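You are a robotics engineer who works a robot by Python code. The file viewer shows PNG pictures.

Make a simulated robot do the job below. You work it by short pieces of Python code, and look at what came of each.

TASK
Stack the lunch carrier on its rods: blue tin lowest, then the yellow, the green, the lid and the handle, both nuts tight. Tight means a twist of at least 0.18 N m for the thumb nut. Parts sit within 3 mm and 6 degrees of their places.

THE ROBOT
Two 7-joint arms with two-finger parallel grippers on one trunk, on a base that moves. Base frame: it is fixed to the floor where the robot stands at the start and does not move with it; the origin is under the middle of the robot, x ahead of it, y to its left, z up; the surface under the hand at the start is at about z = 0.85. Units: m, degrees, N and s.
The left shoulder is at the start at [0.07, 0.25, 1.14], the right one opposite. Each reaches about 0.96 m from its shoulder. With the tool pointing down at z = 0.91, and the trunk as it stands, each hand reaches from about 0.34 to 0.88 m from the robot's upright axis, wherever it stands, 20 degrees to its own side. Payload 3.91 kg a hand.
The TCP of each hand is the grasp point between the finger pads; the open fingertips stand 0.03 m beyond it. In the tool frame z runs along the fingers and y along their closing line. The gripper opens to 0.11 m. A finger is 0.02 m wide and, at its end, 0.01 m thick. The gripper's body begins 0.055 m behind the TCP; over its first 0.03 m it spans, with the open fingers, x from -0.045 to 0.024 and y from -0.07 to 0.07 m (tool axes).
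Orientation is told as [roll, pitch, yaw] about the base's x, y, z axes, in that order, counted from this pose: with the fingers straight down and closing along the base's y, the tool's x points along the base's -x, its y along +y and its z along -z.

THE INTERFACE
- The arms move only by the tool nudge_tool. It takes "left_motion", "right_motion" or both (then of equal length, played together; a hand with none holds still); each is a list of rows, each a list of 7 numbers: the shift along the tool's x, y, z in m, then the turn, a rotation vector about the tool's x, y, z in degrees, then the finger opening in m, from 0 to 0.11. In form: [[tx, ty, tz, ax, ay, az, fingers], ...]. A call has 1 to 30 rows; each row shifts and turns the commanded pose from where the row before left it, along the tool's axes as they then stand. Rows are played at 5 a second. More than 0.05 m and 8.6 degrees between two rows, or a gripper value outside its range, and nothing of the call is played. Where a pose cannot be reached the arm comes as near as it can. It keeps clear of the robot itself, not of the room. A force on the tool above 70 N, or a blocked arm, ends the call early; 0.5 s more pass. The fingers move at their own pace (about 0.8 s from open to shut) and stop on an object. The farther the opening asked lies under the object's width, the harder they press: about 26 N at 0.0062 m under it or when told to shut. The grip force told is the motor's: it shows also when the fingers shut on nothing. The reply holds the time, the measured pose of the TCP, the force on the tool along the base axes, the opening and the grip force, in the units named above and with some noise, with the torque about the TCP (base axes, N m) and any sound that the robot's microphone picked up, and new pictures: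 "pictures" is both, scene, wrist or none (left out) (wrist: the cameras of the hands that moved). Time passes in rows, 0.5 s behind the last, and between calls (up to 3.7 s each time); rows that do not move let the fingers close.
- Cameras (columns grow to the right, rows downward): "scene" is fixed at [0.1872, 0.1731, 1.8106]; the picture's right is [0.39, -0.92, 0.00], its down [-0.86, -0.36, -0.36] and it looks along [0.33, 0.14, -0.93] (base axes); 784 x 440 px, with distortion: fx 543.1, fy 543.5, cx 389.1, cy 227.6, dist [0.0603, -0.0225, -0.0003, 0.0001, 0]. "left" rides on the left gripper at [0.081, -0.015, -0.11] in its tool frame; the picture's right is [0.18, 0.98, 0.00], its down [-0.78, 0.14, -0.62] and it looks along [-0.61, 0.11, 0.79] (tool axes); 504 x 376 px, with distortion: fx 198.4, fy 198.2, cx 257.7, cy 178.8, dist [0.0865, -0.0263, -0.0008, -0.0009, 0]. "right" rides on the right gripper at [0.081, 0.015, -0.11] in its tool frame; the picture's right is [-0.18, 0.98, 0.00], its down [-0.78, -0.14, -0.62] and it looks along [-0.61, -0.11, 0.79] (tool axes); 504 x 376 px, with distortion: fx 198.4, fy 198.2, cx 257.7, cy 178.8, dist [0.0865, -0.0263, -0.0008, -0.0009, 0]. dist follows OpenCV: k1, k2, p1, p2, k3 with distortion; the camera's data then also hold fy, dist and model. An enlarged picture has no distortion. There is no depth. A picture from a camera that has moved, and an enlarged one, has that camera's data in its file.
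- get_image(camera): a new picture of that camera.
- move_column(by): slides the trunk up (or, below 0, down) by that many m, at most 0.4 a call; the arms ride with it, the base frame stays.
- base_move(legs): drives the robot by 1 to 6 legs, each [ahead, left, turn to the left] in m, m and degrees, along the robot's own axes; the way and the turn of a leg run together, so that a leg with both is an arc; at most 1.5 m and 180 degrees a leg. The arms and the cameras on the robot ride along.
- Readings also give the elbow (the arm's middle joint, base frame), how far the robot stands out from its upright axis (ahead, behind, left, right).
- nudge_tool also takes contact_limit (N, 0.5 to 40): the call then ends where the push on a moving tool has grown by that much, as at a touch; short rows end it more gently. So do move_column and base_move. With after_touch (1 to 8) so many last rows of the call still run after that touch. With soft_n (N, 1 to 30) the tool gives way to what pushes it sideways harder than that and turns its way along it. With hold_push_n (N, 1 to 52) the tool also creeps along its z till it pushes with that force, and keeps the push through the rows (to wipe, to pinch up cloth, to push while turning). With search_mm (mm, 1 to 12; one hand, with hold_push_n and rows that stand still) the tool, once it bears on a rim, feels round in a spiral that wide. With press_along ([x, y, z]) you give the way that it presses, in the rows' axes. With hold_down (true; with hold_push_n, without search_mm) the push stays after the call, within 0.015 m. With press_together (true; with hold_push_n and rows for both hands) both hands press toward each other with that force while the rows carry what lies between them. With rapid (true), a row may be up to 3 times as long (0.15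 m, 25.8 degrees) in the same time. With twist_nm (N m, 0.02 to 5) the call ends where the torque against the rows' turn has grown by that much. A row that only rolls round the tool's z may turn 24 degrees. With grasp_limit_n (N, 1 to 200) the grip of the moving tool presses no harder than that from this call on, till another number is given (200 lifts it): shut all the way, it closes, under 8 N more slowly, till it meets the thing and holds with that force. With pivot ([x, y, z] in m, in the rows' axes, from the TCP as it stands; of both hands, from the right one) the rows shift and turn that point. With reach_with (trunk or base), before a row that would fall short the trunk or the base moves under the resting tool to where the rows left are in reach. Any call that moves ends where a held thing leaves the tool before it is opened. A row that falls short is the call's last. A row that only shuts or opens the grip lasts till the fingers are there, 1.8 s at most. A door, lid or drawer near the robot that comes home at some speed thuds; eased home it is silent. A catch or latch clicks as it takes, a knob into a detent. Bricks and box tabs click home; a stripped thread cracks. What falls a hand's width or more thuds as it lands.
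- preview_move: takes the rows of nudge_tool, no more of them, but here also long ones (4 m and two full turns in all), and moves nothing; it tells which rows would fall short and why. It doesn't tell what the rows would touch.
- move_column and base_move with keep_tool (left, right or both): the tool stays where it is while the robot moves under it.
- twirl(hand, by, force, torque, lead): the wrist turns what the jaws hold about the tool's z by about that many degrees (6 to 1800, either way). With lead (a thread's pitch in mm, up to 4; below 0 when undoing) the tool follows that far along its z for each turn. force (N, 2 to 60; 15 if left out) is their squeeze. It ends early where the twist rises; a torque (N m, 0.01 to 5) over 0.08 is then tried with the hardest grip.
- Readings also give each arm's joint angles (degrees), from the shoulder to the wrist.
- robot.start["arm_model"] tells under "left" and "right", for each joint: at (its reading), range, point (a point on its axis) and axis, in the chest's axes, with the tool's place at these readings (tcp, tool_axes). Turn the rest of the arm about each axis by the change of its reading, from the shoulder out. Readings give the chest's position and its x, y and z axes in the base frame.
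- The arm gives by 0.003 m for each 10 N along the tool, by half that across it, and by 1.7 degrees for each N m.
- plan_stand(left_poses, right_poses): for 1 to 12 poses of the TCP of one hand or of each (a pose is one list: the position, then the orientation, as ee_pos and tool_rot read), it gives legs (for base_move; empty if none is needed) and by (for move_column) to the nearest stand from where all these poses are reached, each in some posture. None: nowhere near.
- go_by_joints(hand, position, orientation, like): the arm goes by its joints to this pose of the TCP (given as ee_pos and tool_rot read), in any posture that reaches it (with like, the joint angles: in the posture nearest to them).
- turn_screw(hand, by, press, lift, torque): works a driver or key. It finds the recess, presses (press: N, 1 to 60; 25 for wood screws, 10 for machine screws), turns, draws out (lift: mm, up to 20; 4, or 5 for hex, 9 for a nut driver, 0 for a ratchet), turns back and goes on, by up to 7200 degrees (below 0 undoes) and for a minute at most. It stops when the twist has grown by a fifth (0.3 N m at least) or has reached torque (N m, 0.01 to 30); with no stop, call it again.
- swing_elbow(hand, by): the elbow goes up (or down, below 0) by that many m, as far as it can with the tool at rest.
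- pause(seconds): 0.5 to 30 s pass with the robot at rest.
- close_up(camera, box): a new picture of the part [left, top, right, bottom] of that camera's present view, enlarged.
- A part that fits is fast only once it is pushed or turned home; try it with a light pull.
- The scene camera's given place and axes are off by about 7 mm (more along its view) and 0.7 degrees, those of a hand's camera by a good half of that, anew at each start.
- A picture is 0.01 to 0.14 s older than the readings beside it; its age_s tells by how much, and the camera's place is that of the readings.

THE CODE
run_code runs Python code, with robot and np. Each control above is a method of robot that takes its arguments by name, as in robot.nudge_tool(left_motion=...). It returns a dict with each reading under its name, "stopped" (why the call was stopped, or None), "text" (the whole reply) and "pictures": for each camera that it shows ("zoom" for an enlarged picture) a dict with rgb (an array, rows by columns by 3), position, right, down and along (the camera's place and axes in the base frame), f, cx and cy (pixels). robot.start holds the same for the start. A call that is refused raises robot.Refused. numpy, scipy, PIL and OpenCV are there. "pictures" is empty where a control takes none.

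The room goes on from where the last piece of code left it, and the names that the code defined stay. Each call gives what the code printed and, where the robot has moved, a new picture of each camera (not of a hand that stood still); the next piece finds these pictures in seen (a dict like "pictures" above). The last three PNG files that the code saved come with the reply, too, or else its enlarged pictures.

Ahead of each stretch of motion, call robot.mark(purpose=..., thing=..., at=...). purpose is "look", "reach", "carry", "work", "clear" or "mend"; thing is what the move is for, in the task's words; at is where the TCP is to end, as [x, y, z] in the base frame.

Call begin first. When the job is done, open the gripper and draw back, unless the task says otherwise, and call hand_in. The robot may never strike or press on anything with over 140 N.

Request:
begin()

```text
The code runs in /workdir/runs/start0.
clock: 0.0
left_ee_pos: [0.4527, 0.4921, 1.1152]
left_tool_rot: [0.0, 0.1, 0.1]
left_wrist_force: [0.0, 0.8, -0.7]
left_wrist_torque: [-0.02, -0.03, -0.02]
left_gripper_width: 0.1099
left_finger_force: 0.1
left_joint angles: [87.8, 80.8, -61.0, 109.3, 99.0, -115.3, 30.5]
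left_elbow: [0.1514, 0.6405, 1.1493]
right_ee_pos: [0.3424, 0.0601, 1.1849]
right_tool_rot: [0.0, 0.2, -0.1]
right_wrist_force: [0.8, 0.3, 0.3]
right_wrist_torque: [0.0, -0.04, -0.01]
right_gripper_width: 0.1101
right_finger_force: 0.0
right_joint angles: [129.7, 11.7, -88.1, 110.5, -50.2, 85.6, -82.1]
right_elbow: [0.376, -0.3117, 1.3916]
trunk travel left (down, up): [-0.575, 0.365]
robot x, y, heading: [0.0026, 0.0004, 0.1]
stands out: [0.509, 0.29, 0.718, 0.369]
chest position: [0.0031, 0.0033, 1.1401]
chest axes: [[1.0, 0.0, -0.0029], [0.0, 1.0, -0.0019], [0.0029, 0.0019, 1.0]]
at 0 s; pictures: scene, right, left
```

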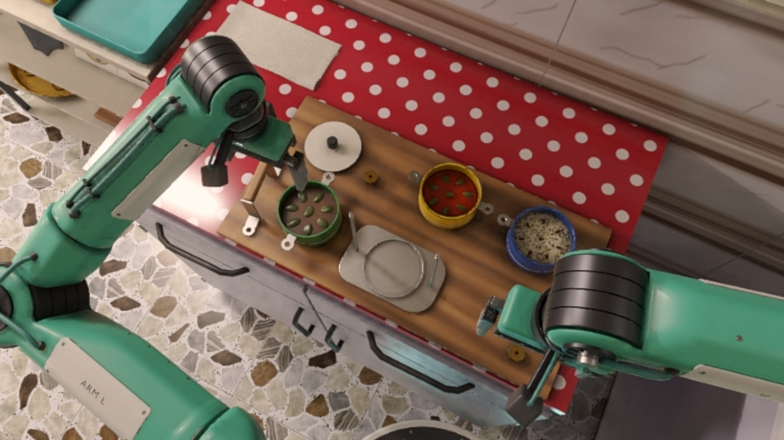

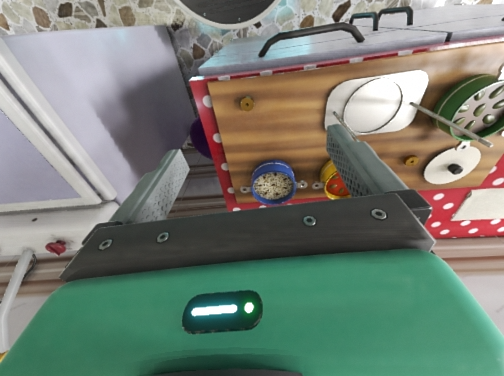

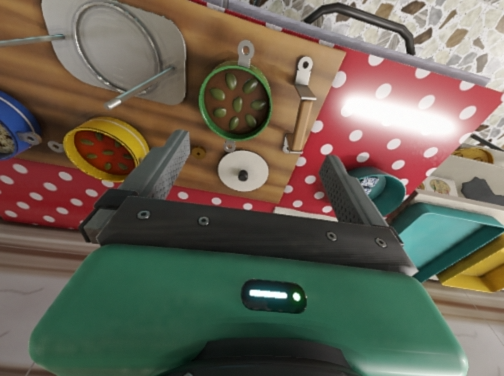

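```python
import numpy as np, cv2, json
from PIL import Image
print(robot.start.keys())
for k,v in robot.start['pictures'].items():
    print(k,{a:(b if a!='rgb' else b.shape) for a,b in v.items()})
print(robot.start['arm_model'])
def save(p,n):
    Image.fromarray(np.asarray(p['rgb']).astype(np.uint8)).save(n)
r=robot.close_up(camera='scene',box=[220,100,420,260]); z1=r['pictures']['zoom']; save(z1,'z1.png'); print(r['text']); print({a:(b if a!='rgb' else b.shape) for a,b in z1.items()})
r=robot.close_up(camera='scene',box=[320,190,470,320]); z2=r['pictures']['zoom']; save(z2,'z2.png')
r=robot.close_up(camera='scene',box=[400,140,600,290]); z3=r['pictures']['zoom']; save(z3,'z3.png')
```

```text
dict_keys(['stopped', 'text', 'clock', 'left_ee_pos', 'left_tool_rot', 'left_wrist_force', 'left_wrist_torque', 'left_gripper_width', 'left_finger_force', 'left_joint angles', 'left_elbow', 'right_ee_pos', 'right_tool_rot', 'right_wrist_force', 'right_wrist_torque', 'right_gripper_width', 'right_finger_force', 'right_joint angles', 'right_elbow', 'trunk travel left (down, up)', 'robot x, y, heading', 'stands out', 'chest position', 'chest axes', 'pictures', 'arm_model'])
scene {'position': array([0.1872, 0.1731, 1.8106]), 'right': array([ 0.39  , -0.9208,  0.    ]), 'down': array([-0.8596, -0.3641, -0.3586]), 'along': array([ 0.3302,  0.1399, -0.9335]), 'f': 543.1, 'cx': 389.1, 'cy': 227.6, 'fy': 543.5, 'dist': array([ 0.0603, -0.0225, -0.0003,  0.0001,  0.    ]), 'model': 'radial', 'age_s': 0.083, 'rgb': (440, 784, 3)}
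right {'position': array([0.2618, 0.0742, 1.2963]), 'right': array([ 0.1768,  0.9842, -0.    ]), 'down': array([ 0.7765, -0.1395,  0.6144]), 'along': array([ 0.6047, -0.1087, -0.789 ]), 'f': 198.4, 'cx': 257.7, 'cy': 178.8, 'fy': 198.2, 'dist': array([ 0.0865, -0.0263, -0.0008, -0.0009,  0.    ]), 'model': 'radial', 'age_s': 0.029, 'rgb': (376, 504, 3)}
left {'position': array([0.3712, 0.479 , 1.2249]), 'right': array([-1.788e-01,  9.839e-01, -7.000e-04]), 'down': array([0.7764, 0.1415, 0.6143]), 'along': array([ 0.6045,  0.1093, -0.7892]), 'f': 198.4, 'cx': 257.7, 'cy': 178.8, 'fy': 198.2, 'dist': array([ 0.0865, -0.0263, -0.0008, -0.0009,  0.    ]), 'model': 'radial', 'age_s': 0.032, 'rgb': (376, 504, 3)}
{'left': {'at': [87.77, 80.79, -60.99, 109.33, 98.99, -115.26, 30.46], 'range': [[-66.0, 170.0], [-23.0, 147.0], [-147.0, 147.0], [2.0, 144.0], [-164.0, 164.0], [-115.0, 115.0], [-172.0, 172.0]], 'point': [[0.0667, 0.1722, 0.0009], [0.0667, 0.2478, 0.001], [0.0859, 0.3663, 0.0005], [0.1483, 0.6399, 0.0085], [0.2492, 0.6031, 0.0622], [0.4448, 0.4875, 0.1702], [0.4451, 0.4876, 0.1152]], 'axis': [[0.0, -1.0, -0.0019], [0.036, -0.0019, 0.9994], [-0.16, -0.9871, 0.0039], [0.4469, -0.076, -0.8913], [-0.7775, 0.4597, -0.4291], [-0.5068, -0.8621, -0.0053], [-0.0049, -0.0032, 1.0]], 'slides': [False, False, False, False, False, False, False], 'tcp': [0.4457, 0.4881, -0.0198], 'tool_axes': [[-1.0, -0.0001, -0.0049], [-0.0001, 1.0, 0.0032], [0.0049, 0.0032, -1.0]]}, 'right': {'at': [129.68, 11.68, -88.15, 110.55, -50.21, 85.63, -82.06], 'range': [[-66.0, 170.0], [-23.0, 147.0], [-147.0, 147.0], [2.0, 144.0], [-164.0, 164.0], [-115.0, 115.0], [-172.0, 172.0]], 'point': [[0.0667, -0.1766, 0.0002], [0.0667, -0.2522, 0.0001], [0.1569, -0.2766, 0.0753], [0.3701, -0.314, 0.254], [0.3688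, -0.194, 0.2581], [0.3341, 0.0545, 0.2396], [0.3343, 0.0547, 0.1846]], 'axis': [[0.0, -1.0, -0.0019], [0.6408, 0.0015, -0.7677], [0.7518, -0.2036, 0.6271], [-0.6455, -0.0331, 0.7631], [-0.1379, 0.9877, -0.0738], [-0.9903, -0.1386, -0.005], [0.0046, 0.003, -1.0]], 'slides': [False, False, False, False, False, False, False], 'tcp': [0.335, 0.0551, 0.0496], 'tool_axes': [[-1.0, -0.0006, -0.0046], [-0.0006, 1.0, 0.003], [0.0046, 0.003, -1.0]]}}
2.78 times; it has an f, cx and cy of its own
{'position': array([0.1872, 0.1731, 1.8106]), 'right': array([ 0.39  , -0.9208,  0.    ]), 'down': array([-0.8596, -0.3641, -0.3586]), 'along': array([ 0.3302,  0.1399, -0.9335]), 'f': 1511.0, 'cx': 582.9, 'cy': 353.3, 'age_s': 0.083, 'rgb': (443, 784, 3)}
at 0 s; pictures: z1.png, z2.png, z3.png
```

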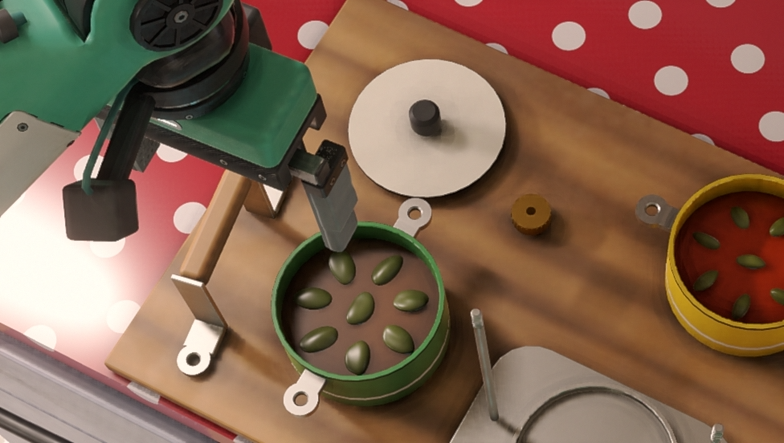

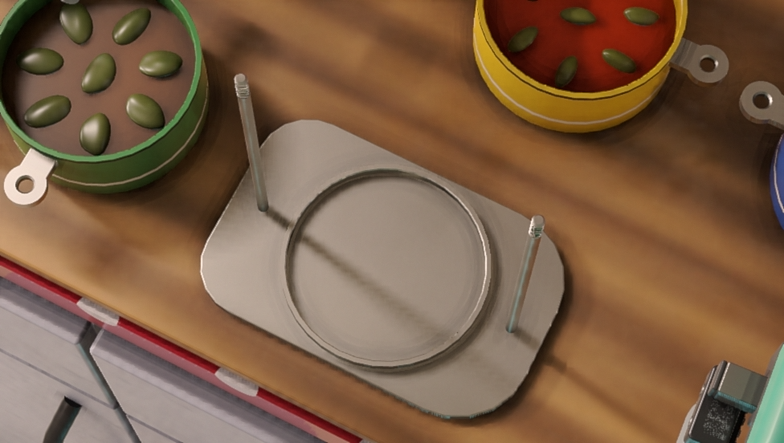

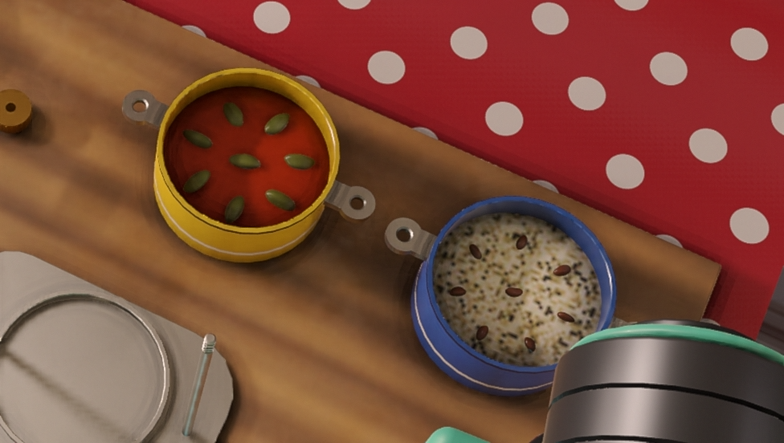

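```python
S0=robot.start['pictures']
def zoom(cam,box,name=None):
    r=robot.close_up(camera=cam,box=box); z=r['pictures']['zoom']
    if name: save(z,name)
    return z
zl1=zoom('left',[0,0,200,150],'a.png')
zl2=zoom('left',[180,30,360,210],'b.png')
zr1=zoom('right',[320,50,504,200],'c.png')
for z in (zl1,zl2,zr1): print(z['f'],z['cx'],z['cy'],z['rgb'].shape)
```

```text
522.6 641.5 446.6 (376, 504, 3)
428.1 226.3 309.1 (376, 504, 3)
513.4 -125.0 321.8 (376, 504, 3)
at 0 s; pictures: a.png, b.png, c.png
```

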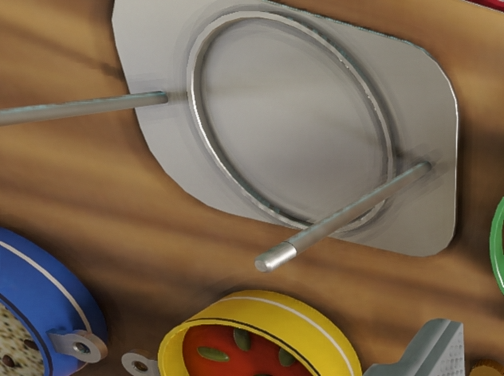

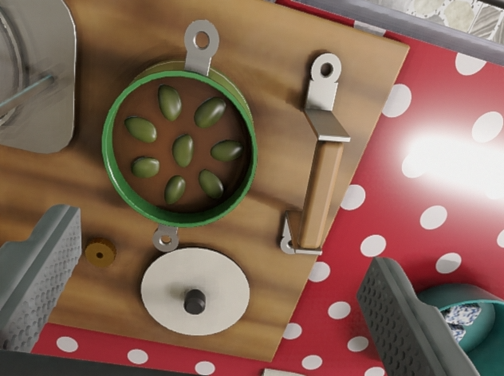

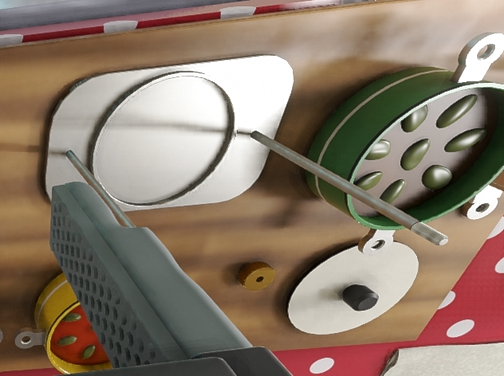

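```python
def ray(p,u,v):
    fy=p.get('fy',p['f'])
    if 'dist' in p:
        K=np.array([[p['f'],0,p['cx']],[0,fy,p['cy']],[0,0,1.]])
        x,y=cv2.undistortPoints(np.array([[[u,v]]],float),K,np.array(p['dist'],float))[0,0]
    else: x,y=(u-p['cx'])/p['f'],(v-p['cy'])/fy
    d=np.array(p['right'])*x+np.array(p['down'])*y+np.array(p['along'])
    return np.array(p['position'],float),d/np.linalg.norm(d)
def proj(p,X):
    d=np.array(X,float)-p['position']
    x=d@p['right']/(d@p['along']); y=d@p['down']/(d@p['along'])
    if 'dist' in p:
        k1,k2,p1,p2,k3=p['dist']; r2=x*x+y*y; s=1+k1*r2+k2*r2*r2+k3*r2**3
        x,y=x*s+2*p1*x*y+p2*(r2+2*x*x), y*s+p1*(r2+2*y*y)+2*p2*x*y
    return np.stack([p['f']*x+p['cx'],p.get('fy',p['f'])*y+p['cy']],-1)
def onz(p,u,v,z):
    o,d=ray(p,u,v); return o+d*(z-o[2])/d[2]
def tri(obs):
    A=np.zeros((3,3));b=np.zeros(3);rs=[]
    for p,u,v in obs:
        o,d=ray(p,u,v);M=np.eye(3)-np.outer(d,d);A+=M;b+=M@o;rs.append((o,M))
    X=np.linalg.solve(A,b)
    return X,[round(float(np.linalg.norm(M@(X-o)))*1000,1) for o,M in rs]
np.set_printoptions(precision=4,suppress=True,linewidth=160)
F={
'rodLtop':[(z2,240,78),(zl1,262,265),(zr1,443,241)],
'rodLbot':[(z2,263,209),(zl1,427,166),(zr1,254,134)],
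'rodRbot':[(z2,511,330),(zl1,166,97),(zr1,69,153)],
'gnear':[(z1,301,399),(zl2,202,40),(zr1,484,52)],
'gfar':[(z1,414,214),(zl2,166,239),(zr1,377,243)],
'hnear':[(z1,193,360),(zl2,327,69)],
'knob':[(z1,424,111),(zl2,194,306),(zr1,368,301)],
'nut1':[(z1,531,211),(zl2,99,255),(zr1,260,277)],
'yR':[(z3,357,203),(zl1,139,366)],
'bL':[(z3,403,236),(zl1,81,348)],
'yL':[(z3,139,106)],
'corner':[(z1,105,366),(zl2,409,44)],
}
for k,o in F.items():
    if len(o)>1: print(k,*tri(o))
```

```text
rodLtop [0.4566 0.3569 1.0422] [5.1, 2.4, 3.7]
rodLbot [0.4557 0.3564 0.8625] [5.6, 2.4, 3.7]
rodRbot [0.447  0.2078 0.8574] [4.2, 1.1, 3.4]
gnear [0.4057 0.4661 0.9083] [6.2, 3.4, 3.4]
gfar [0.5529 0.4569 0.9057] [6.3, 3.5, 3.3]
hnear [0.4172 0.5641 0.8444] [4.2, 4.2]
knob [0.633  0.4901 0.8894] [7.4, 4.1, 3.9]
nut1 [0.6009 0.3941 0.8705] [6.2, 2.6, 4.0]
yR [0.6153 0.1593 0.8959] [0.4, 0.4]
bL [0.6058 0.1262 0.8967] [1.1, 1.1]
corner [0.3877 0.6111 0.8627] [4.7, 4.7]
at 0 s; pictures: none, as the robot has not moved
```

```python
from PIL import ImageDraw
def zat(cam,base,X,mag=6.0):
    u,v=proj(base,X); H,W=base['rgb'].shape[:2]
    w,h=W/mag/2,H/mag/2
    l=min(max(u-w,0),W-2*w); t=min(max(v-h,0),H-2*h)
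    return robot.close_up(camera=cam,box=[float(l),float(t),float(l+2*w),float(t+2*h)])['pictures']['zoom']
def crop(p,X,half=50,sc=3,uv=None):
    u,v=proj(p,X) if uv is None else uv
    u0,v0=int(round(u))-half,int(round(v))-half
    im=Image.fromarray(np.asarray(p['rgb']).astype(np.uint8)).crop((u0,v0,u0+2*half,v0+2*half)).resize((2*half*sc,2*half*sc),Image.BICUBIC)
    q={k:p[k] for k in ('position','right','down','along')}
    q.update(f=p['f']*sc,cx=(p['cx']-u0+0.5)*sc-0.5,cy=(p['cy']-v0+0.5)*sc-0.5,rgb=np.array(im))
    return q
def montage(qs,name,cols=4,labels=None):
    h,w=qs[0]['rgb'].shape[:2]; rows=(len(qs)+cols-1)//cols
    M=Image.new('RGB',(w*cols,h*rows)); d=ImageDraw.Draw(M); out=[]
    for i,q in enumerate(qs):
        x,y=(i%cols)*w,(i//cols)*h
        M.paste(Image.fromarray(q['rgb']),(x,y))
        d.rectangle([x,y,x+w-1,y+h-1],outline=(0,0,0))
        d.text((x+3,y+3),str(i)+(' '+labels[i] if labels else ''),fill=(0,255,255))
        qq=dict(q); qq['cx']=q['cx']+x; qq['cy']=q['cy']+y; out.append(qq)
    M.save(name); return out
G={k:tri(o)[0] for k,o in F.items() if len(o)>1}
G['yL']=onz(z3,139,106,0.9); G['rodRtop']=onz(z2,537,221,1.04); G['nut2']=onz(S0['scene'],516,353,0.868)
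G['bR']=onz(S0['right'],245,189,0.903); G['hfar']=onz(zl2,286,243,0.857)
for k in G: print(k,G[k])
sn=['rodLtop','rodLbot','rodRtop','rodRbot','gnear','gfar','hnear','knob','nut1','nut2','yL','yR','bL','corner']
MS=montage([crop(zat('scene',S0['scene'],G[k]),G[k],half=64,sc=2) for k in sn],'a.png',labels=sn)
ln=['rodLtop','rodLbot','rodRbot','gnear','gfar','hnear','hfar','knob','nut1','yR','bL','corner']
ML=montage([crop(zat('left',S0['left'],G[k]),G[k],half=64,sc=2) for k in ln],'b.png',labels=ln)
rn=['rodLtop','rodLbot','rodRbot','gnear','gfar','knob','nut1','nut2','yR','bL','bR']
MR=montage([crop(zat('right',S0['right'],G[k]),G[k],half=64,sc=2) for k in rn],'c.png',labels=rn)
```

```text
rodLtop [0.4566 0.3569 1.0422]
rodLbot [0.4557 0.3564 0.8625]
rodRbot [0.447  0.2078 0.8574]
gnear [0.4057 0.4661 0.9083]
gfar [0.5529 0.4569 0.9057]
hnear [0.4172 0.5641 0.8444]
knob [0.633  0.4901 0.8894]
nut1 [0.6009 0.3941 0.8705]
yR [0.6153 0.1593 0.8959]
bL [0.6058 0.1262 0.8967]
corner [0.3877 0.6111 0.8627]
yL [0.6221 0.3074 0.9   ]
rodRtop [0.448  0.2053 1.04  ]
nut2 [0.3947 0.027  0.868 ]
bR [ 0.5907 -0.0187  0.903 ]
hfar [0.5625 0.5725 0.857 ]
at 0 s; pictures: a.png, b.png, c.png
```

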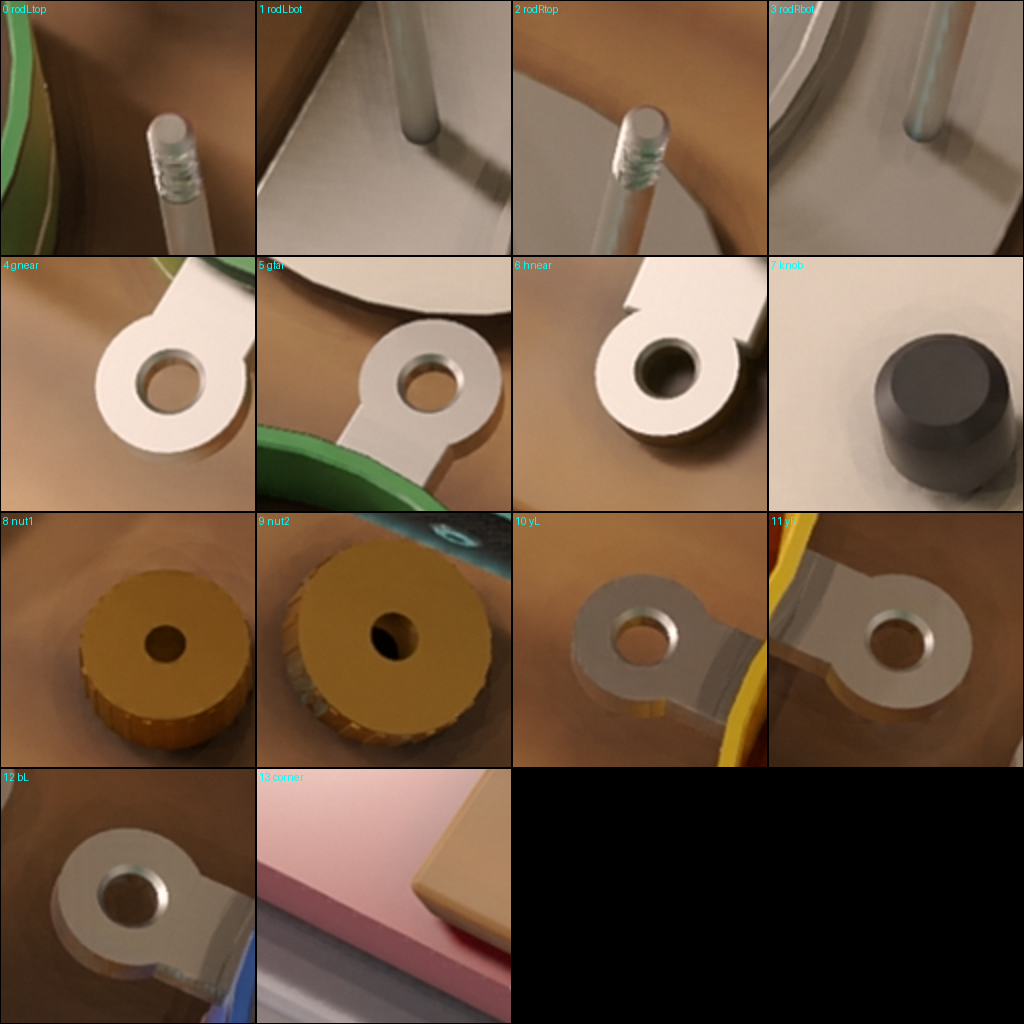

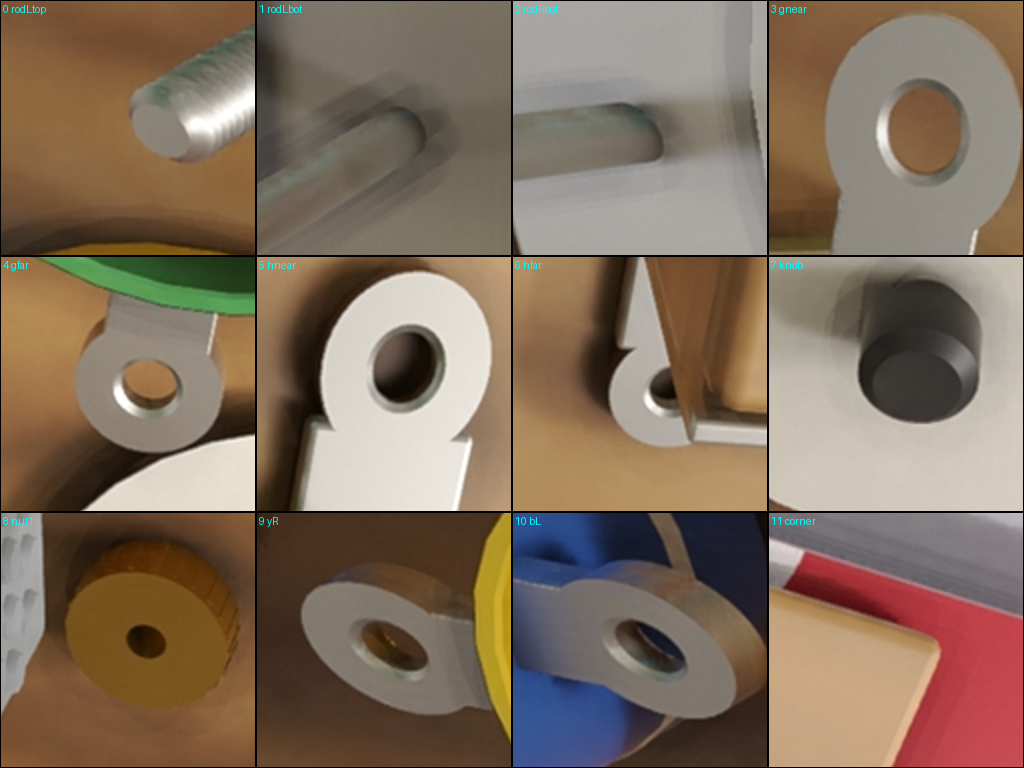

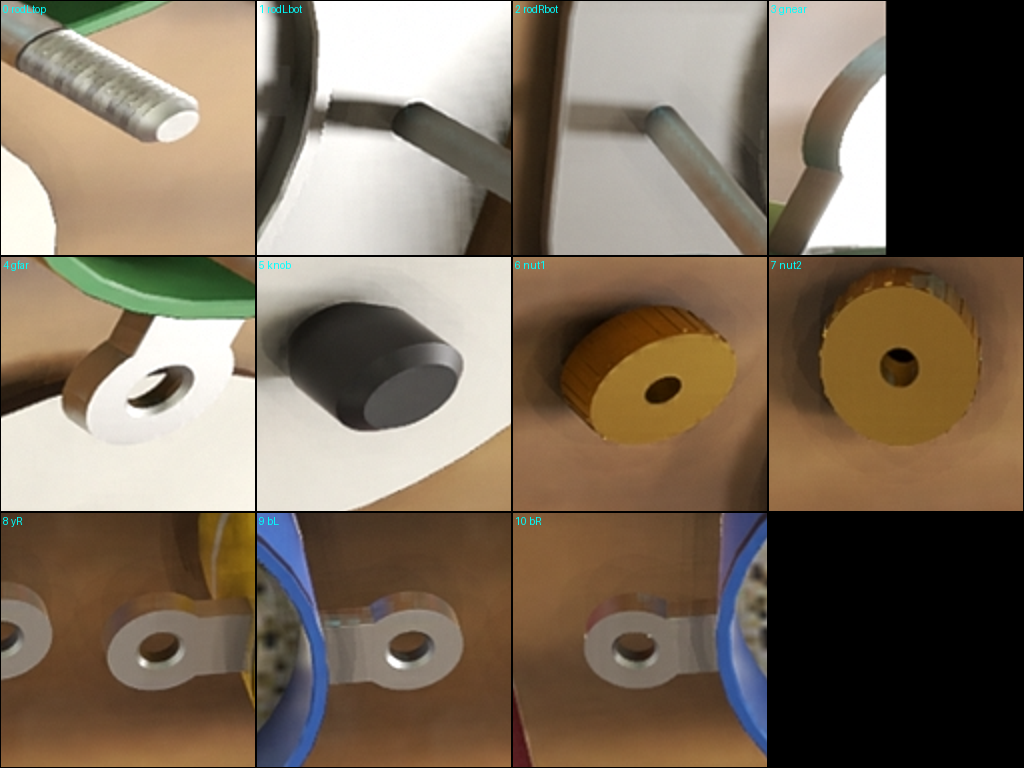

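```python
from scipy.optimize import least_squares
from scipy.spatial.transform import Rotation as Rot
OBS=[]
def add(cam,M,names,pts,sig=1.0):
    for q,n,pt in zip(M,names,pts):
        if pt is None: continue
        OBS.append(dict(cam=cam,name=n,p={k:v for k,v in q.items() if k!='rgb'},uv=np.array(pt,float),sig=sig*(2.5 if 'bot' in n or n in('corner','hfar') else 1)))
add('scene',MS,sn,[(171,131),(420,126),(648,123),(922,123),(171,381),(430,382),(667,369),(940,383),(165,643),(394,636),(644,636),(900,641),(132,896),(415,884)])
add('left',ML,ln,[(160,132),(398,135),(636,132),(923,131),(148,388),(406,368),(670,392),(916,386),(146,641),(389,648),(645,651),(936,646)])
add('right',MR,rn,[(177,126),(412,120),(662,122),None,(160,389),(410,395),(663,390),(899,367),(160,650),(409,650),(634,650)])
CAL={c:np.zeros(6) for c in('scene','left','right')}
def corr(p,cam,c=None):
    c=CAL[cam] if c is None else c
    R=np.array([p['right'],p['down'],p['along']],float).T
    U,_,Vt=np.linalg.svd(R); R=U@Vt
    R2=R@Rot.from_rotvec(c[3:]).as_matrix()
    q=dict(p); q['position']=np.array(p['position'])+R@c[:3]; q['right'],q['down'],q['along']=R2.T
    return q
def priors(P):
    r=[]
    for s in 'LR':
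        r+=list((P['rod%stop'%s]-P['rod%sbot'%s])[:2]/0.0005)
    r+=[(P['rodLtop'][2]-P['rodRtop'][2])/0.0002,(P['rodLbot'][2]-P['rodRbot'][2])/0.0002,(P['nut1'][2]-P['nut2'][2])/0.0002,(P['hnear'][2]-P['hfar'][2])/0.0002]
    for a,b in(('gnear','gfar'),('yL','yR'),('bL','bR')): r.append((P[a][2]-P[b][2])/0.0002)
    D=np.linalg.norm(P['rodLtop']-P['rodRtop'])
    for a,b in(('gnear','gfar'),('yL','yR'),('bL','bR'),('hnear','hfar')): r.append((np.linalg.norm(P[a]-P[b])-D)/0.0003)
    return r
def BA(extra=None,verbose=True):
    names=sorted({o['name'] for o in OBS}); cams=['scene','left','right']
    x0=np.concatenate([CAL[c] for c in cams]+[G[n] for n in names])
    def unpack(x): return {c:x[6*i:6*i+6] for i,c in enumerate(cams)},{n:x[18+3*i:21+3*i] for i,n in enumerate(names)}
    def res(x,split=False):
        C,P=unpack(x); r=[]
        for o in OBS:
            q=corr(o['p'],o['cam'],C[o['cam']]); X=P[o['name']]
            dist=(X-q['position'])@q['along']
            r+=list((proj(q,X)-o['uv'])/q['f']*dist/(0.0004*o['sig']))
        if split: return np.array(r).reshape(-1,2)
        for c in cams:
            s=1 if c=='scene' else 0.55
            r+=list(C[c][:3]/(np.array([.004,.004,.007])*s))+list(C[c][3:]/np.radians(0.45*s))
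        r+=priors(P)
        if extra: r+=extra(P)
        return np.array(r)
    s=least_squares(res,x0,x_scale=0.001)
    C,P=unpack(s.x); CAL.update(C); G.update(P)
    cov=np.linalg.inv(s.jac.T@s.jac); sd=np.sqrt(np.diag(cov))
    if verbose:
        for c in cams: print(c,C[c][:3]*1000,np.degrees(C[c][3:]))
        for i,n in enumerate(names): print(n,P[n],(sd[18+3*i:21+3*i]*1000).round(1))
        rr=res(s.x,True); print('rms',np.sqrt((rr**2).mean()),[(o['cam'],o['name'],e.round(1)) for o,e in zip(OBS,rr) if np.abs(e).max()>1.5])
BA()
print(np.linalg.norm(G['rodLtop']-G['rodRtop']))
```

```text
scene [-0.6266  2.1164 -9.4413] [ 0.1304 -0.2636 -0.2025]
left [-0.7563  0.011  -2.4677] [-0.1663 -0.1786  0.1219]
right [1.2291 0.0592 5.1255] [-0.0417 -0.0916 -0.1795]
bL [0.6023 0.1294 0.9045] [3.3 2.2 4.1]
bR [ 0.5921 -0.0194  0.9045] [3.4 2.9 4.1]
corner [0.3879 0.6173 0.8581] [2.7 4.4 8.9]
gfar [0.5543 0.4577 0.9054] [3.  2.2 4.1]
gnear [0.4055 0.4676 0.9054] [2.4 2.2 4.1]
hfar [0.5613 0.5751 0.8624] [3.1 3.  4.9]
hnear [0.4128 0.5612 0.8624] [2.5 2.8 4.9]
knob [0.6356 0.4916 0.8883] [3.5 2.5 4.4]
nut1 [0.6014 0.3945 0.871 ] [3.3 2.1 4.3]
nut2 [0.3932 0.0284 0.871 ] [2.4 2.6 4.3]
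rodLbot [0.4559 0.3565 0.8629] [2.5 1.8 4.3]
rodLtop [0.456  0.3565 1.0426] [2.4 1.7 3.1]
rodRbot [0.4459 0.2077 0.8629] [2.4 1.8 4.3]
rodRtop [0.4461 0.2077 1.0426] [2.4 1.8 3.1]
yL [0.62   0.3118 0.9047] [3.3 1.9 4.1]
yR [0.6107 0.1629 0.9047] [3.3 2.1 4.1]
rms 0.20209807861134985 []
0.14914307867028112
at 0 s; pictures: none, as the robot has not moved
```

```python
def big(cam,base,X,mag,sc=2):
    z=zat(cam,base,X,mag); q=corr(z,cam)
    im=Image.fromarray(np.asarray(z['rgb']).astype(np.uint8)); im=im.resize((im.width*sc,im.height*sc),Image.BICUBIC)
    q['rgb']=np.array(im); q['f']=z['f']*sc; q['cx']=(z['cx']+.5)*sc-.5; q['cy']=(z['cy']+.5)*sc-.5
    return q
gc=(G['gnear']+G['gfar'])/2; yc=(G['yL']+G['yR'])/2; bc=(G['bL']+G['bR'])/2; rc=(G['rodLbot']+G['rodRbot'])/2
A=big('scene',S0['scene'],gc,4.5); B=big('left',S0['left'],gc+[0.0,0.03,0],2.8); C=big('right',S0['right'],bc,4.5)
save(A,'a.png');save(B,'b.png');save(C,'c.png')
```

```text
at 0 s; pictures: a.png, b.png, c.png
```

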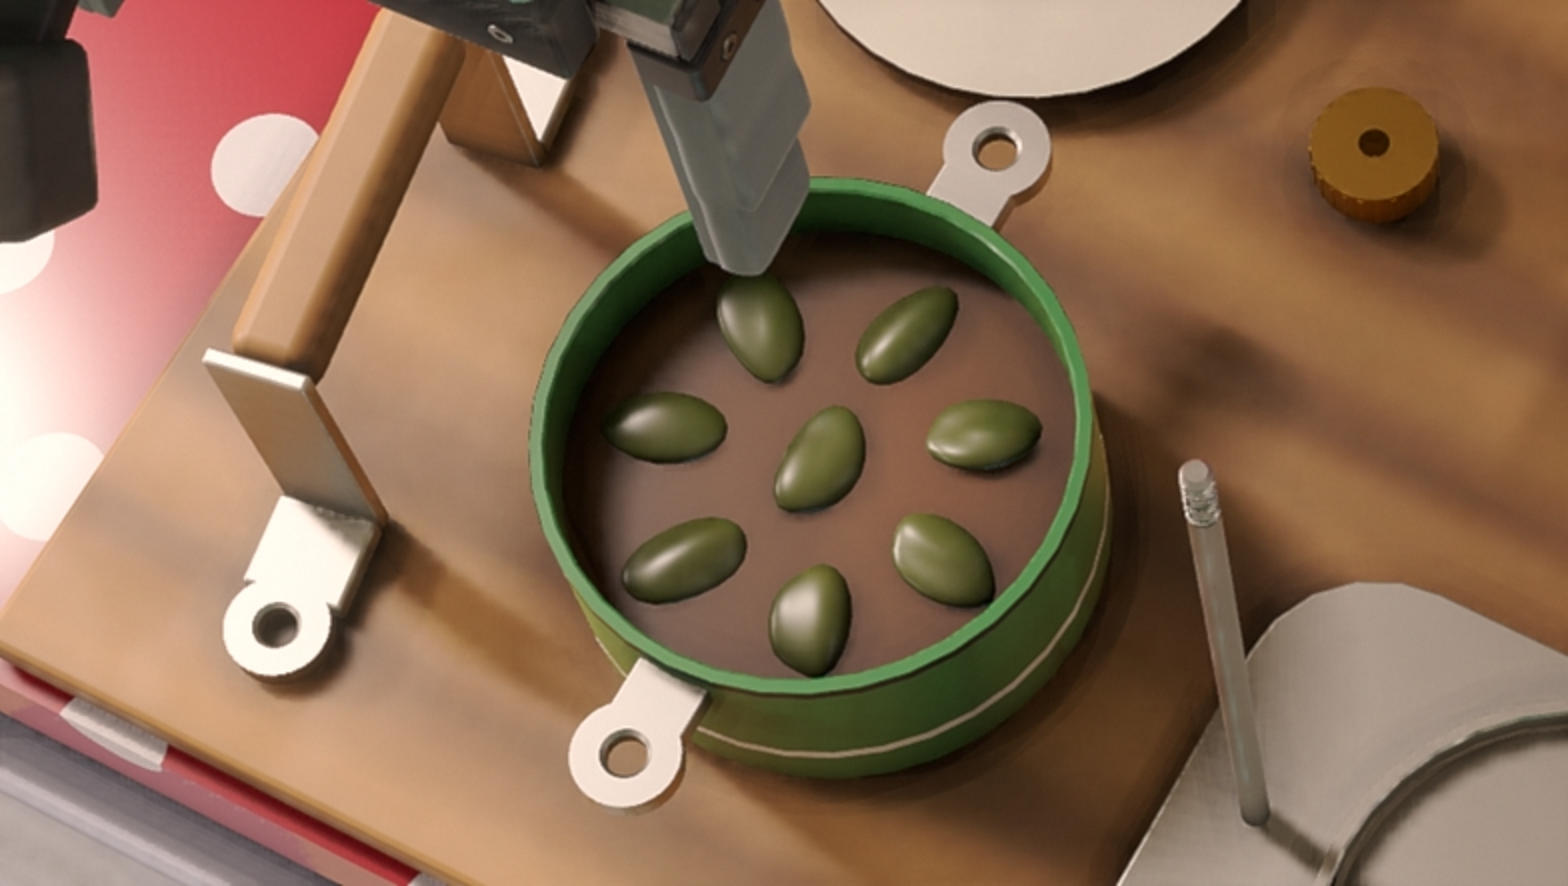

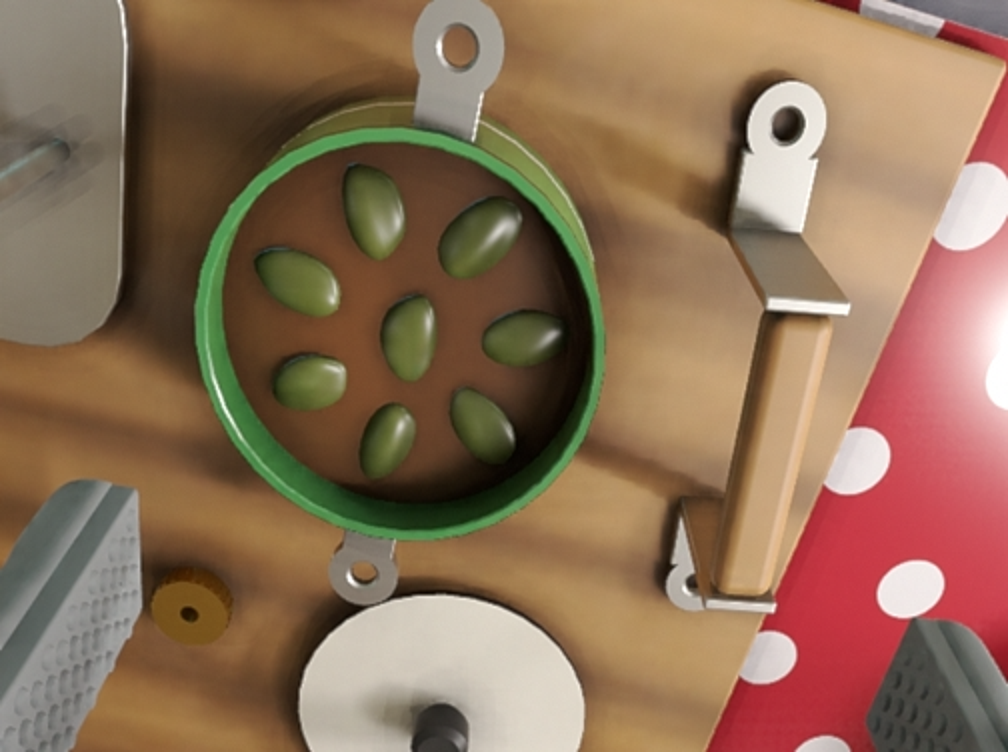

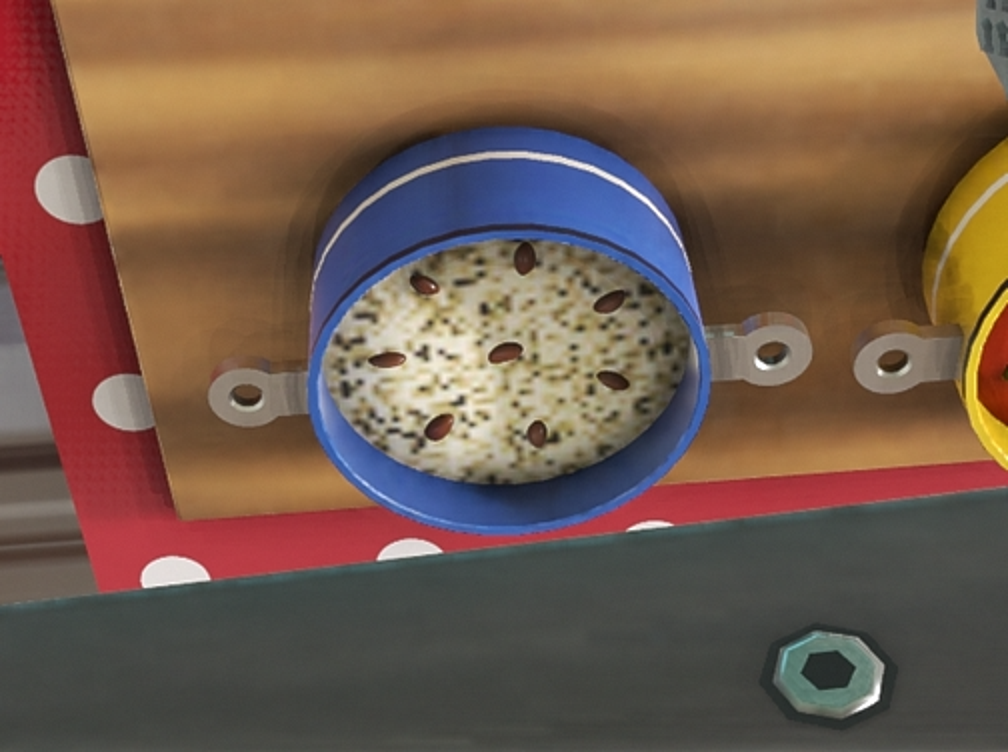

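```python
def fitcirc(obs,x0,fixz=None):
    def res(x):
        z=x[2] if fixz is None else fixz
        return [ (np.linalg.norm(onz(p,u,v,z)[:2]-x[:2])-x[3])*1000 for p,pts in obs for u,v in pts]+[(x[2]-x0[2])*1e-2]
    s=least_squares(res,x0); return s.x,np.round(s.fun[:-1],1)
print('green rim',fitcirc([(A,[(529,440),(570,310),(830,177),(1000,235),(1094,420),(1050,572),(810,696),(640,657)]),(B,[(195,315),(240,195),(400,127),(550,207),(606,345),(560,470),(425,540),(270,485)])],[*gc,0.055]))
print('green food',fitcirc([(A,[(562,450),(620,320),(830,233),(980,272),(1070,375)]),(B,[(223,320),(265,430),(420,502),(520,470)])],[*gc,0.055]))
print('green bottom',fitcirc([(A,[(840,777),(950,748),(1040,680),(1100,580),(740,762)]),(B,[(400,101),(330,115),(500,128),(560,185)])],[gc[0],gc[1],0.86,0.055]))
print('blue rim',fitcirc([(C,[(307,385),(350,300),(520,227),(660,275),(711,368),(650,485),(510,533),(370,490)])],[*bc,0.055],fixz=0.914))
print('blue food',fitcirc([(C,[(324,380),(380,450),(510,485),(620,458),(690,370)])],[*bc,0.055],fixz=0.897))
print('olive centre',tri([(A,820,458),(B,409,337)]))
for n,a,b in [('strap top a',(209,349),(850,305)),('strap top b',(307,376),(768,299)),('strap bot',(283,495),(802,232))]:
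    print(n,tri([(A,*a),(B,*b)]))
for uv in [(775,603),(705,598)]: print(onz(B,*uv,0.935))
for uv in [(765,318),(832,322),(718,585),(778,590)]: print('bar',onz(B,*uv,0.927))
A2=big('scene',S0['scene'],G['knob'],5); save(A2,'a.png')
A3=big('scene',S0['scene'],rc,3.6); save(A3,'b.png')
A4=big('scene',S0['scene'],(yc+bc)/2,3); save(A4,'c.png')
```

```text
green rim (array([0.4802, 0.4624, 0.9109, 0.0567]), array([ 0.2,  0.7,  0.1, -0.2, -0.2,  0.8, -0.2,  0.9, -0.1, -0.5, -0.3, -0.9,  0.2, -0.7, -0. ,  0.2]))
green food (array([0.4791, 0.4627, 0.8931, 0.0539]), array([-0.3,  1.1, -0.3,  0.1,  0.4, -0.6,  0.6, -0.5, -0.5]))
green bottom (array([0.4797, 0.4627, 0.8606, 0.0551]), array([ 0.5, -0.2, -0.6,  0.3,  0.5, -0.6,  0.3, -0.3,  0.1]))
blue rim (array([0.5942, 0.056 , 0.9045, 0.0555]), array([ 1.1, -0.8,  0.5, -0.3, -0.1,  0.1,  0.4, -0.9]))
blue food (array([0.5938, 0.0565, 0.9045, 0.0536]), array([ 0.4, -0.4, -0.6,  1.1, -0.6]))
olive centre (array([0.4801, 0.4632, 0.8959]), [0.4, 0.4])
strap top a (array([0.4403, 0.5721, 0.9353]), [1.0, 1.0])
strap top b (array([0.443 , 0.5519, 0.9343]), [1.1, 1.1])
strap bot (array([0.4395, 0.5748, 0.861 ]), [0.2, 0.2])
[0.5249 0.5807 0.935 ]
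[0.5269 0.5598 0.935 ]
bar [0.4483 0.5547 0.927 ]
bar [0.4462 0.5721 0.927 ]
bar [0.5261 0.5647 0.927 ]
bar [0.5246 0.583  0.927 ]
at 0 s; pictures: a.png, b.png, c.png
```

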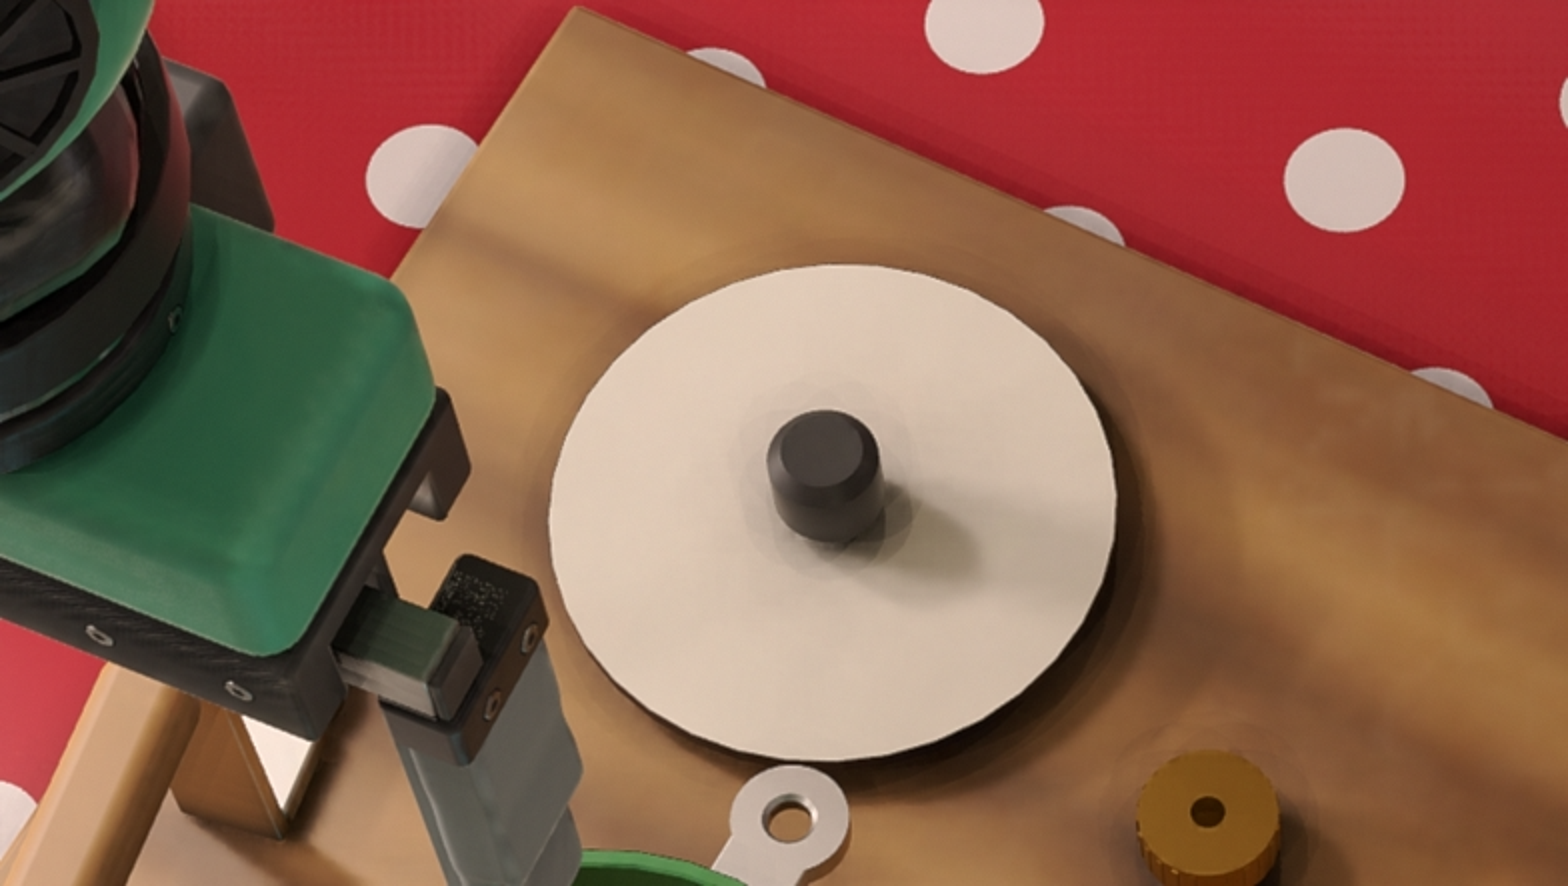

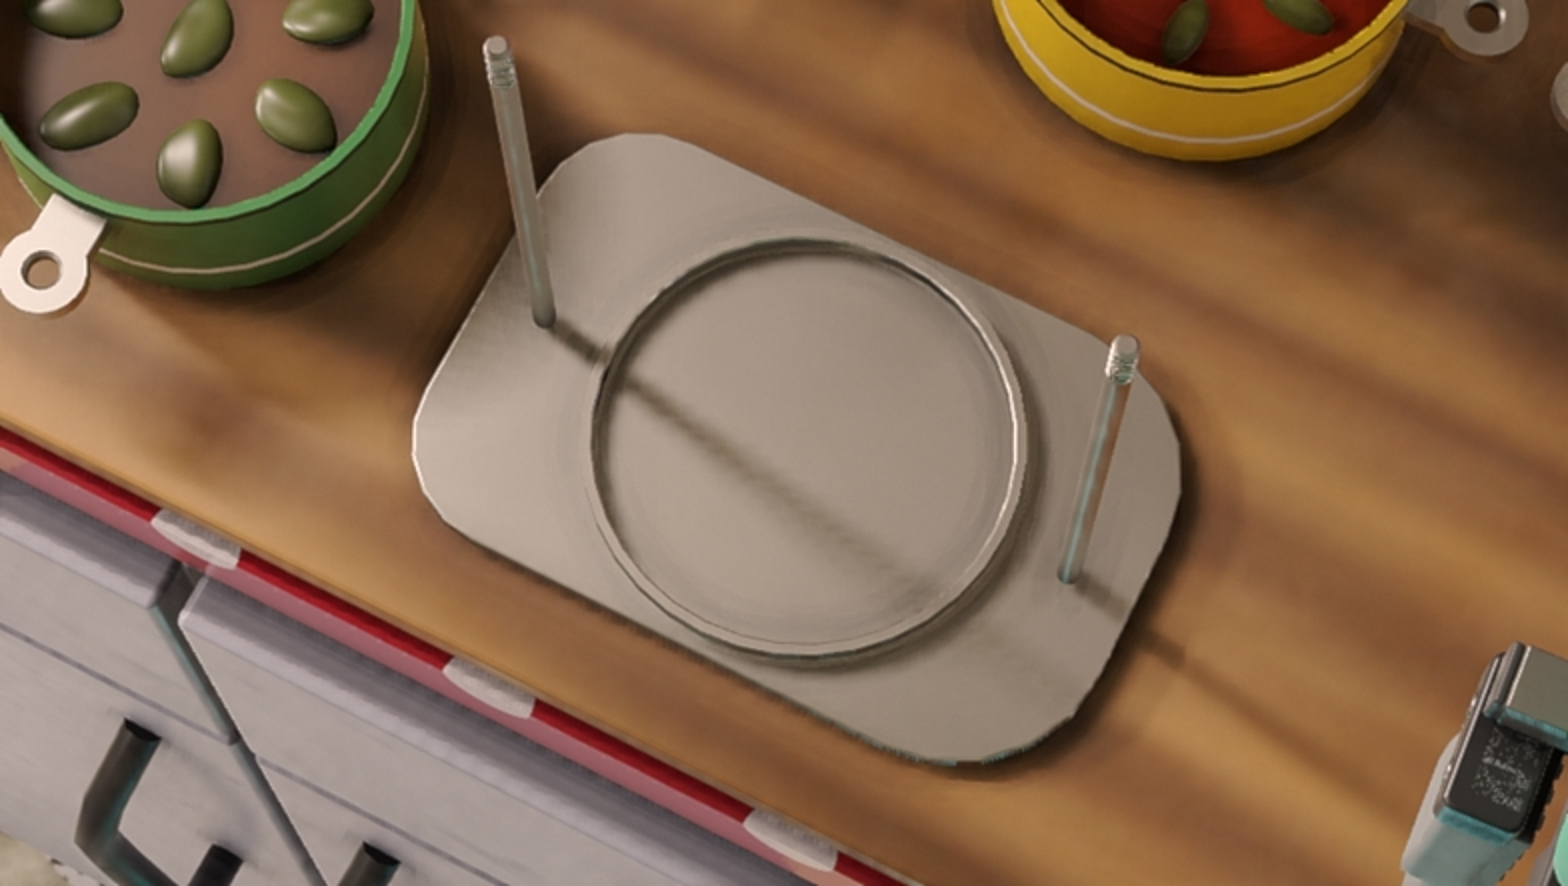

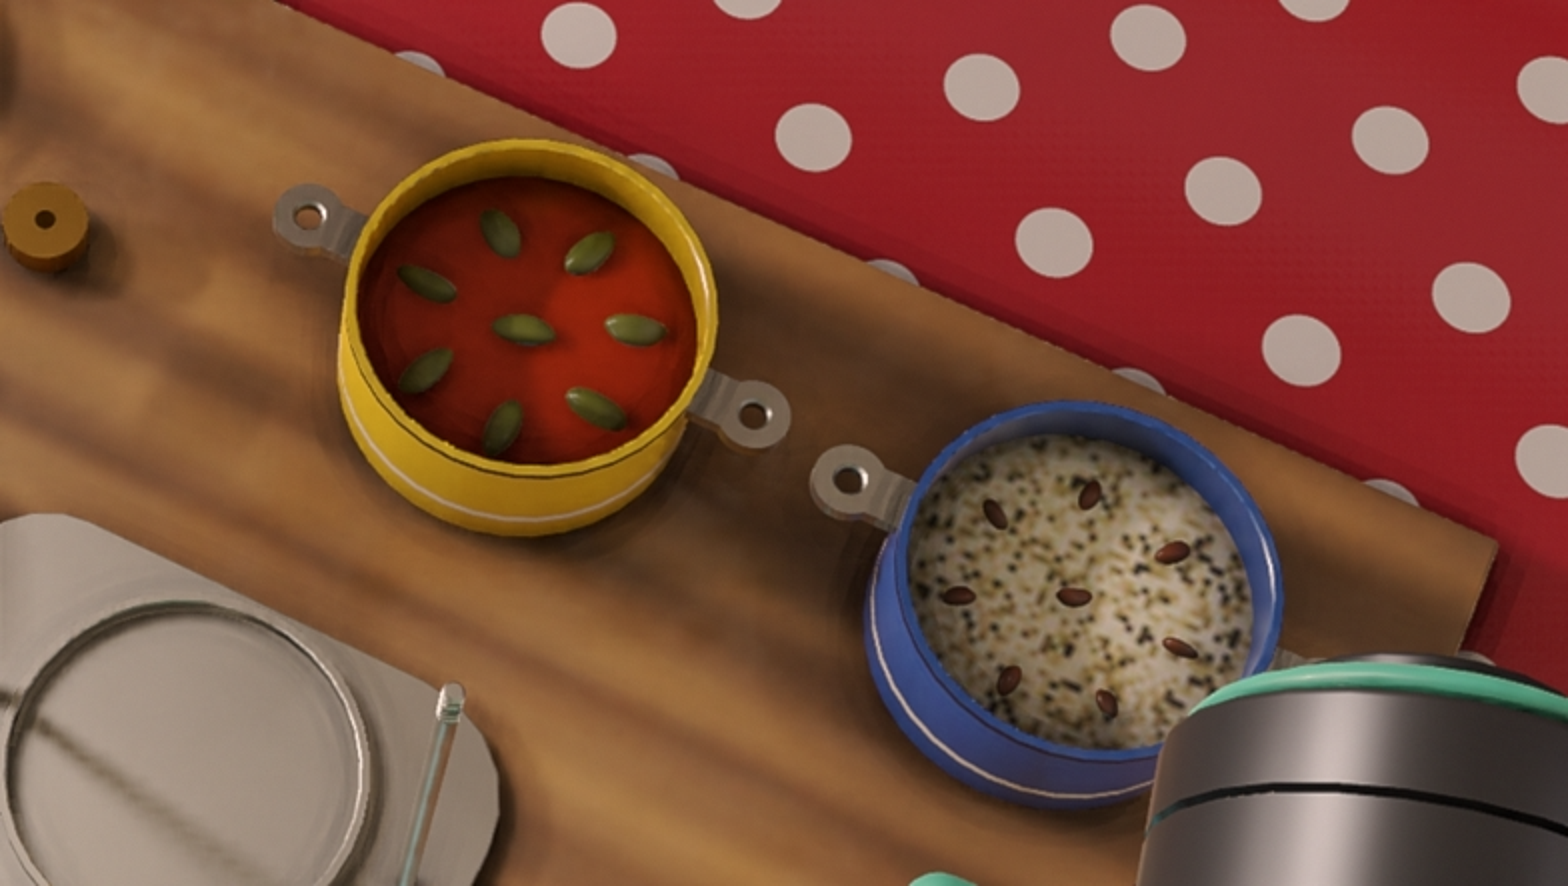

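```python
R0=np.diag([-1.,1,-1])
def Rof(rpy): return Rot.from_euler('xyz',rpy,degrees=True).as_matrix()@R0
def rpyof(R): return Rot.from_matrix(R@R0.T).as_euler('xyz',degrees=True)
ST=dict(robot.start)
def pose(h,st=None):
    st=ST if st is None else st
    return np.array(st[h+'_ee_pos'],float),Rof(st[h+'_tool_rot'])
def draw(q,lines,name,pts=()):
    im=Image.fromarray(q['rgb'].astype(np.uint8)); d=ImageDraw.Draw(im)
    for L,c in lines:
        uv=proj(q,np.array(L)); d.line([tuple(x) for x in uv],fill=c,width=1)
    for X,c in pts:
        u,v=proj(q,X); d.line([u-5,v,u+5,v],fill=c); d.line([u,v-5,u,v+5],fill=c)
    im.save(name)
def rect(p,R,x0,x1,y0,y1,z): return [p+R@np.array(v) for v in [(x0,y0,z),(x1,y0,z),(x1,y1,z),(x0,y1,z),(x0,y0,z)]]
for h,n in(('left','a.png'),('right','b.png')):
    p,R=pose(h); q=big('scene',S0['scene'],p+[0,0,0.08],2.2)
    draw(q,[(rect(p,R,-.045,.024,-.07,.07,-.055),'yellow'),(rect(p,R,-.045,.024,-.07,.07,-.11),'cyan'),(rect(p,R,-.01,.01,-.065,-.055,.03),'red'),(rect(p,R,-.01,.01,.055,.065,.03),'red'),
      ([p+R@np.array([-.0745,-.055,z]) for z in(0.03,-.11)],'magenta'),([p+R@np.array([.0745,-.055,z]) for z in(0.03,-.11)],'magenta')],n,[(S0[h]['position'],'red')])
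print('lid',fitcirc([(A2,[(550,510),(640,335),(840,264),(1030,335),(1116,500),(1030,685),(820,760),(640,700)])],[0.635,0.49,0.865,0.057],fixz=0.864))
print('ring',fitcirc([(A3,[(590,440),(660,290),(810,236),(960,290),(1029,440),(960,595),(810,657),(660,600)])],[0.45,0.28,0.868,0.055],fixz=0.868))
```

```text
lid (array([0.6365, 0.4923, 0.865 , 0.0563]), array([-0.1,  0.4,  0.2, -0.9,  0.4,  0.4, -0.2, -0.2]))
ring (array([0.4502, 0.2805, 0.868 , 0.0555]), array([-0.1,  0. , -0.4,  0.5,  0.1, -0.6,  0.3,  0.1]))
at 0 s; pictures: a.png, b.png
```

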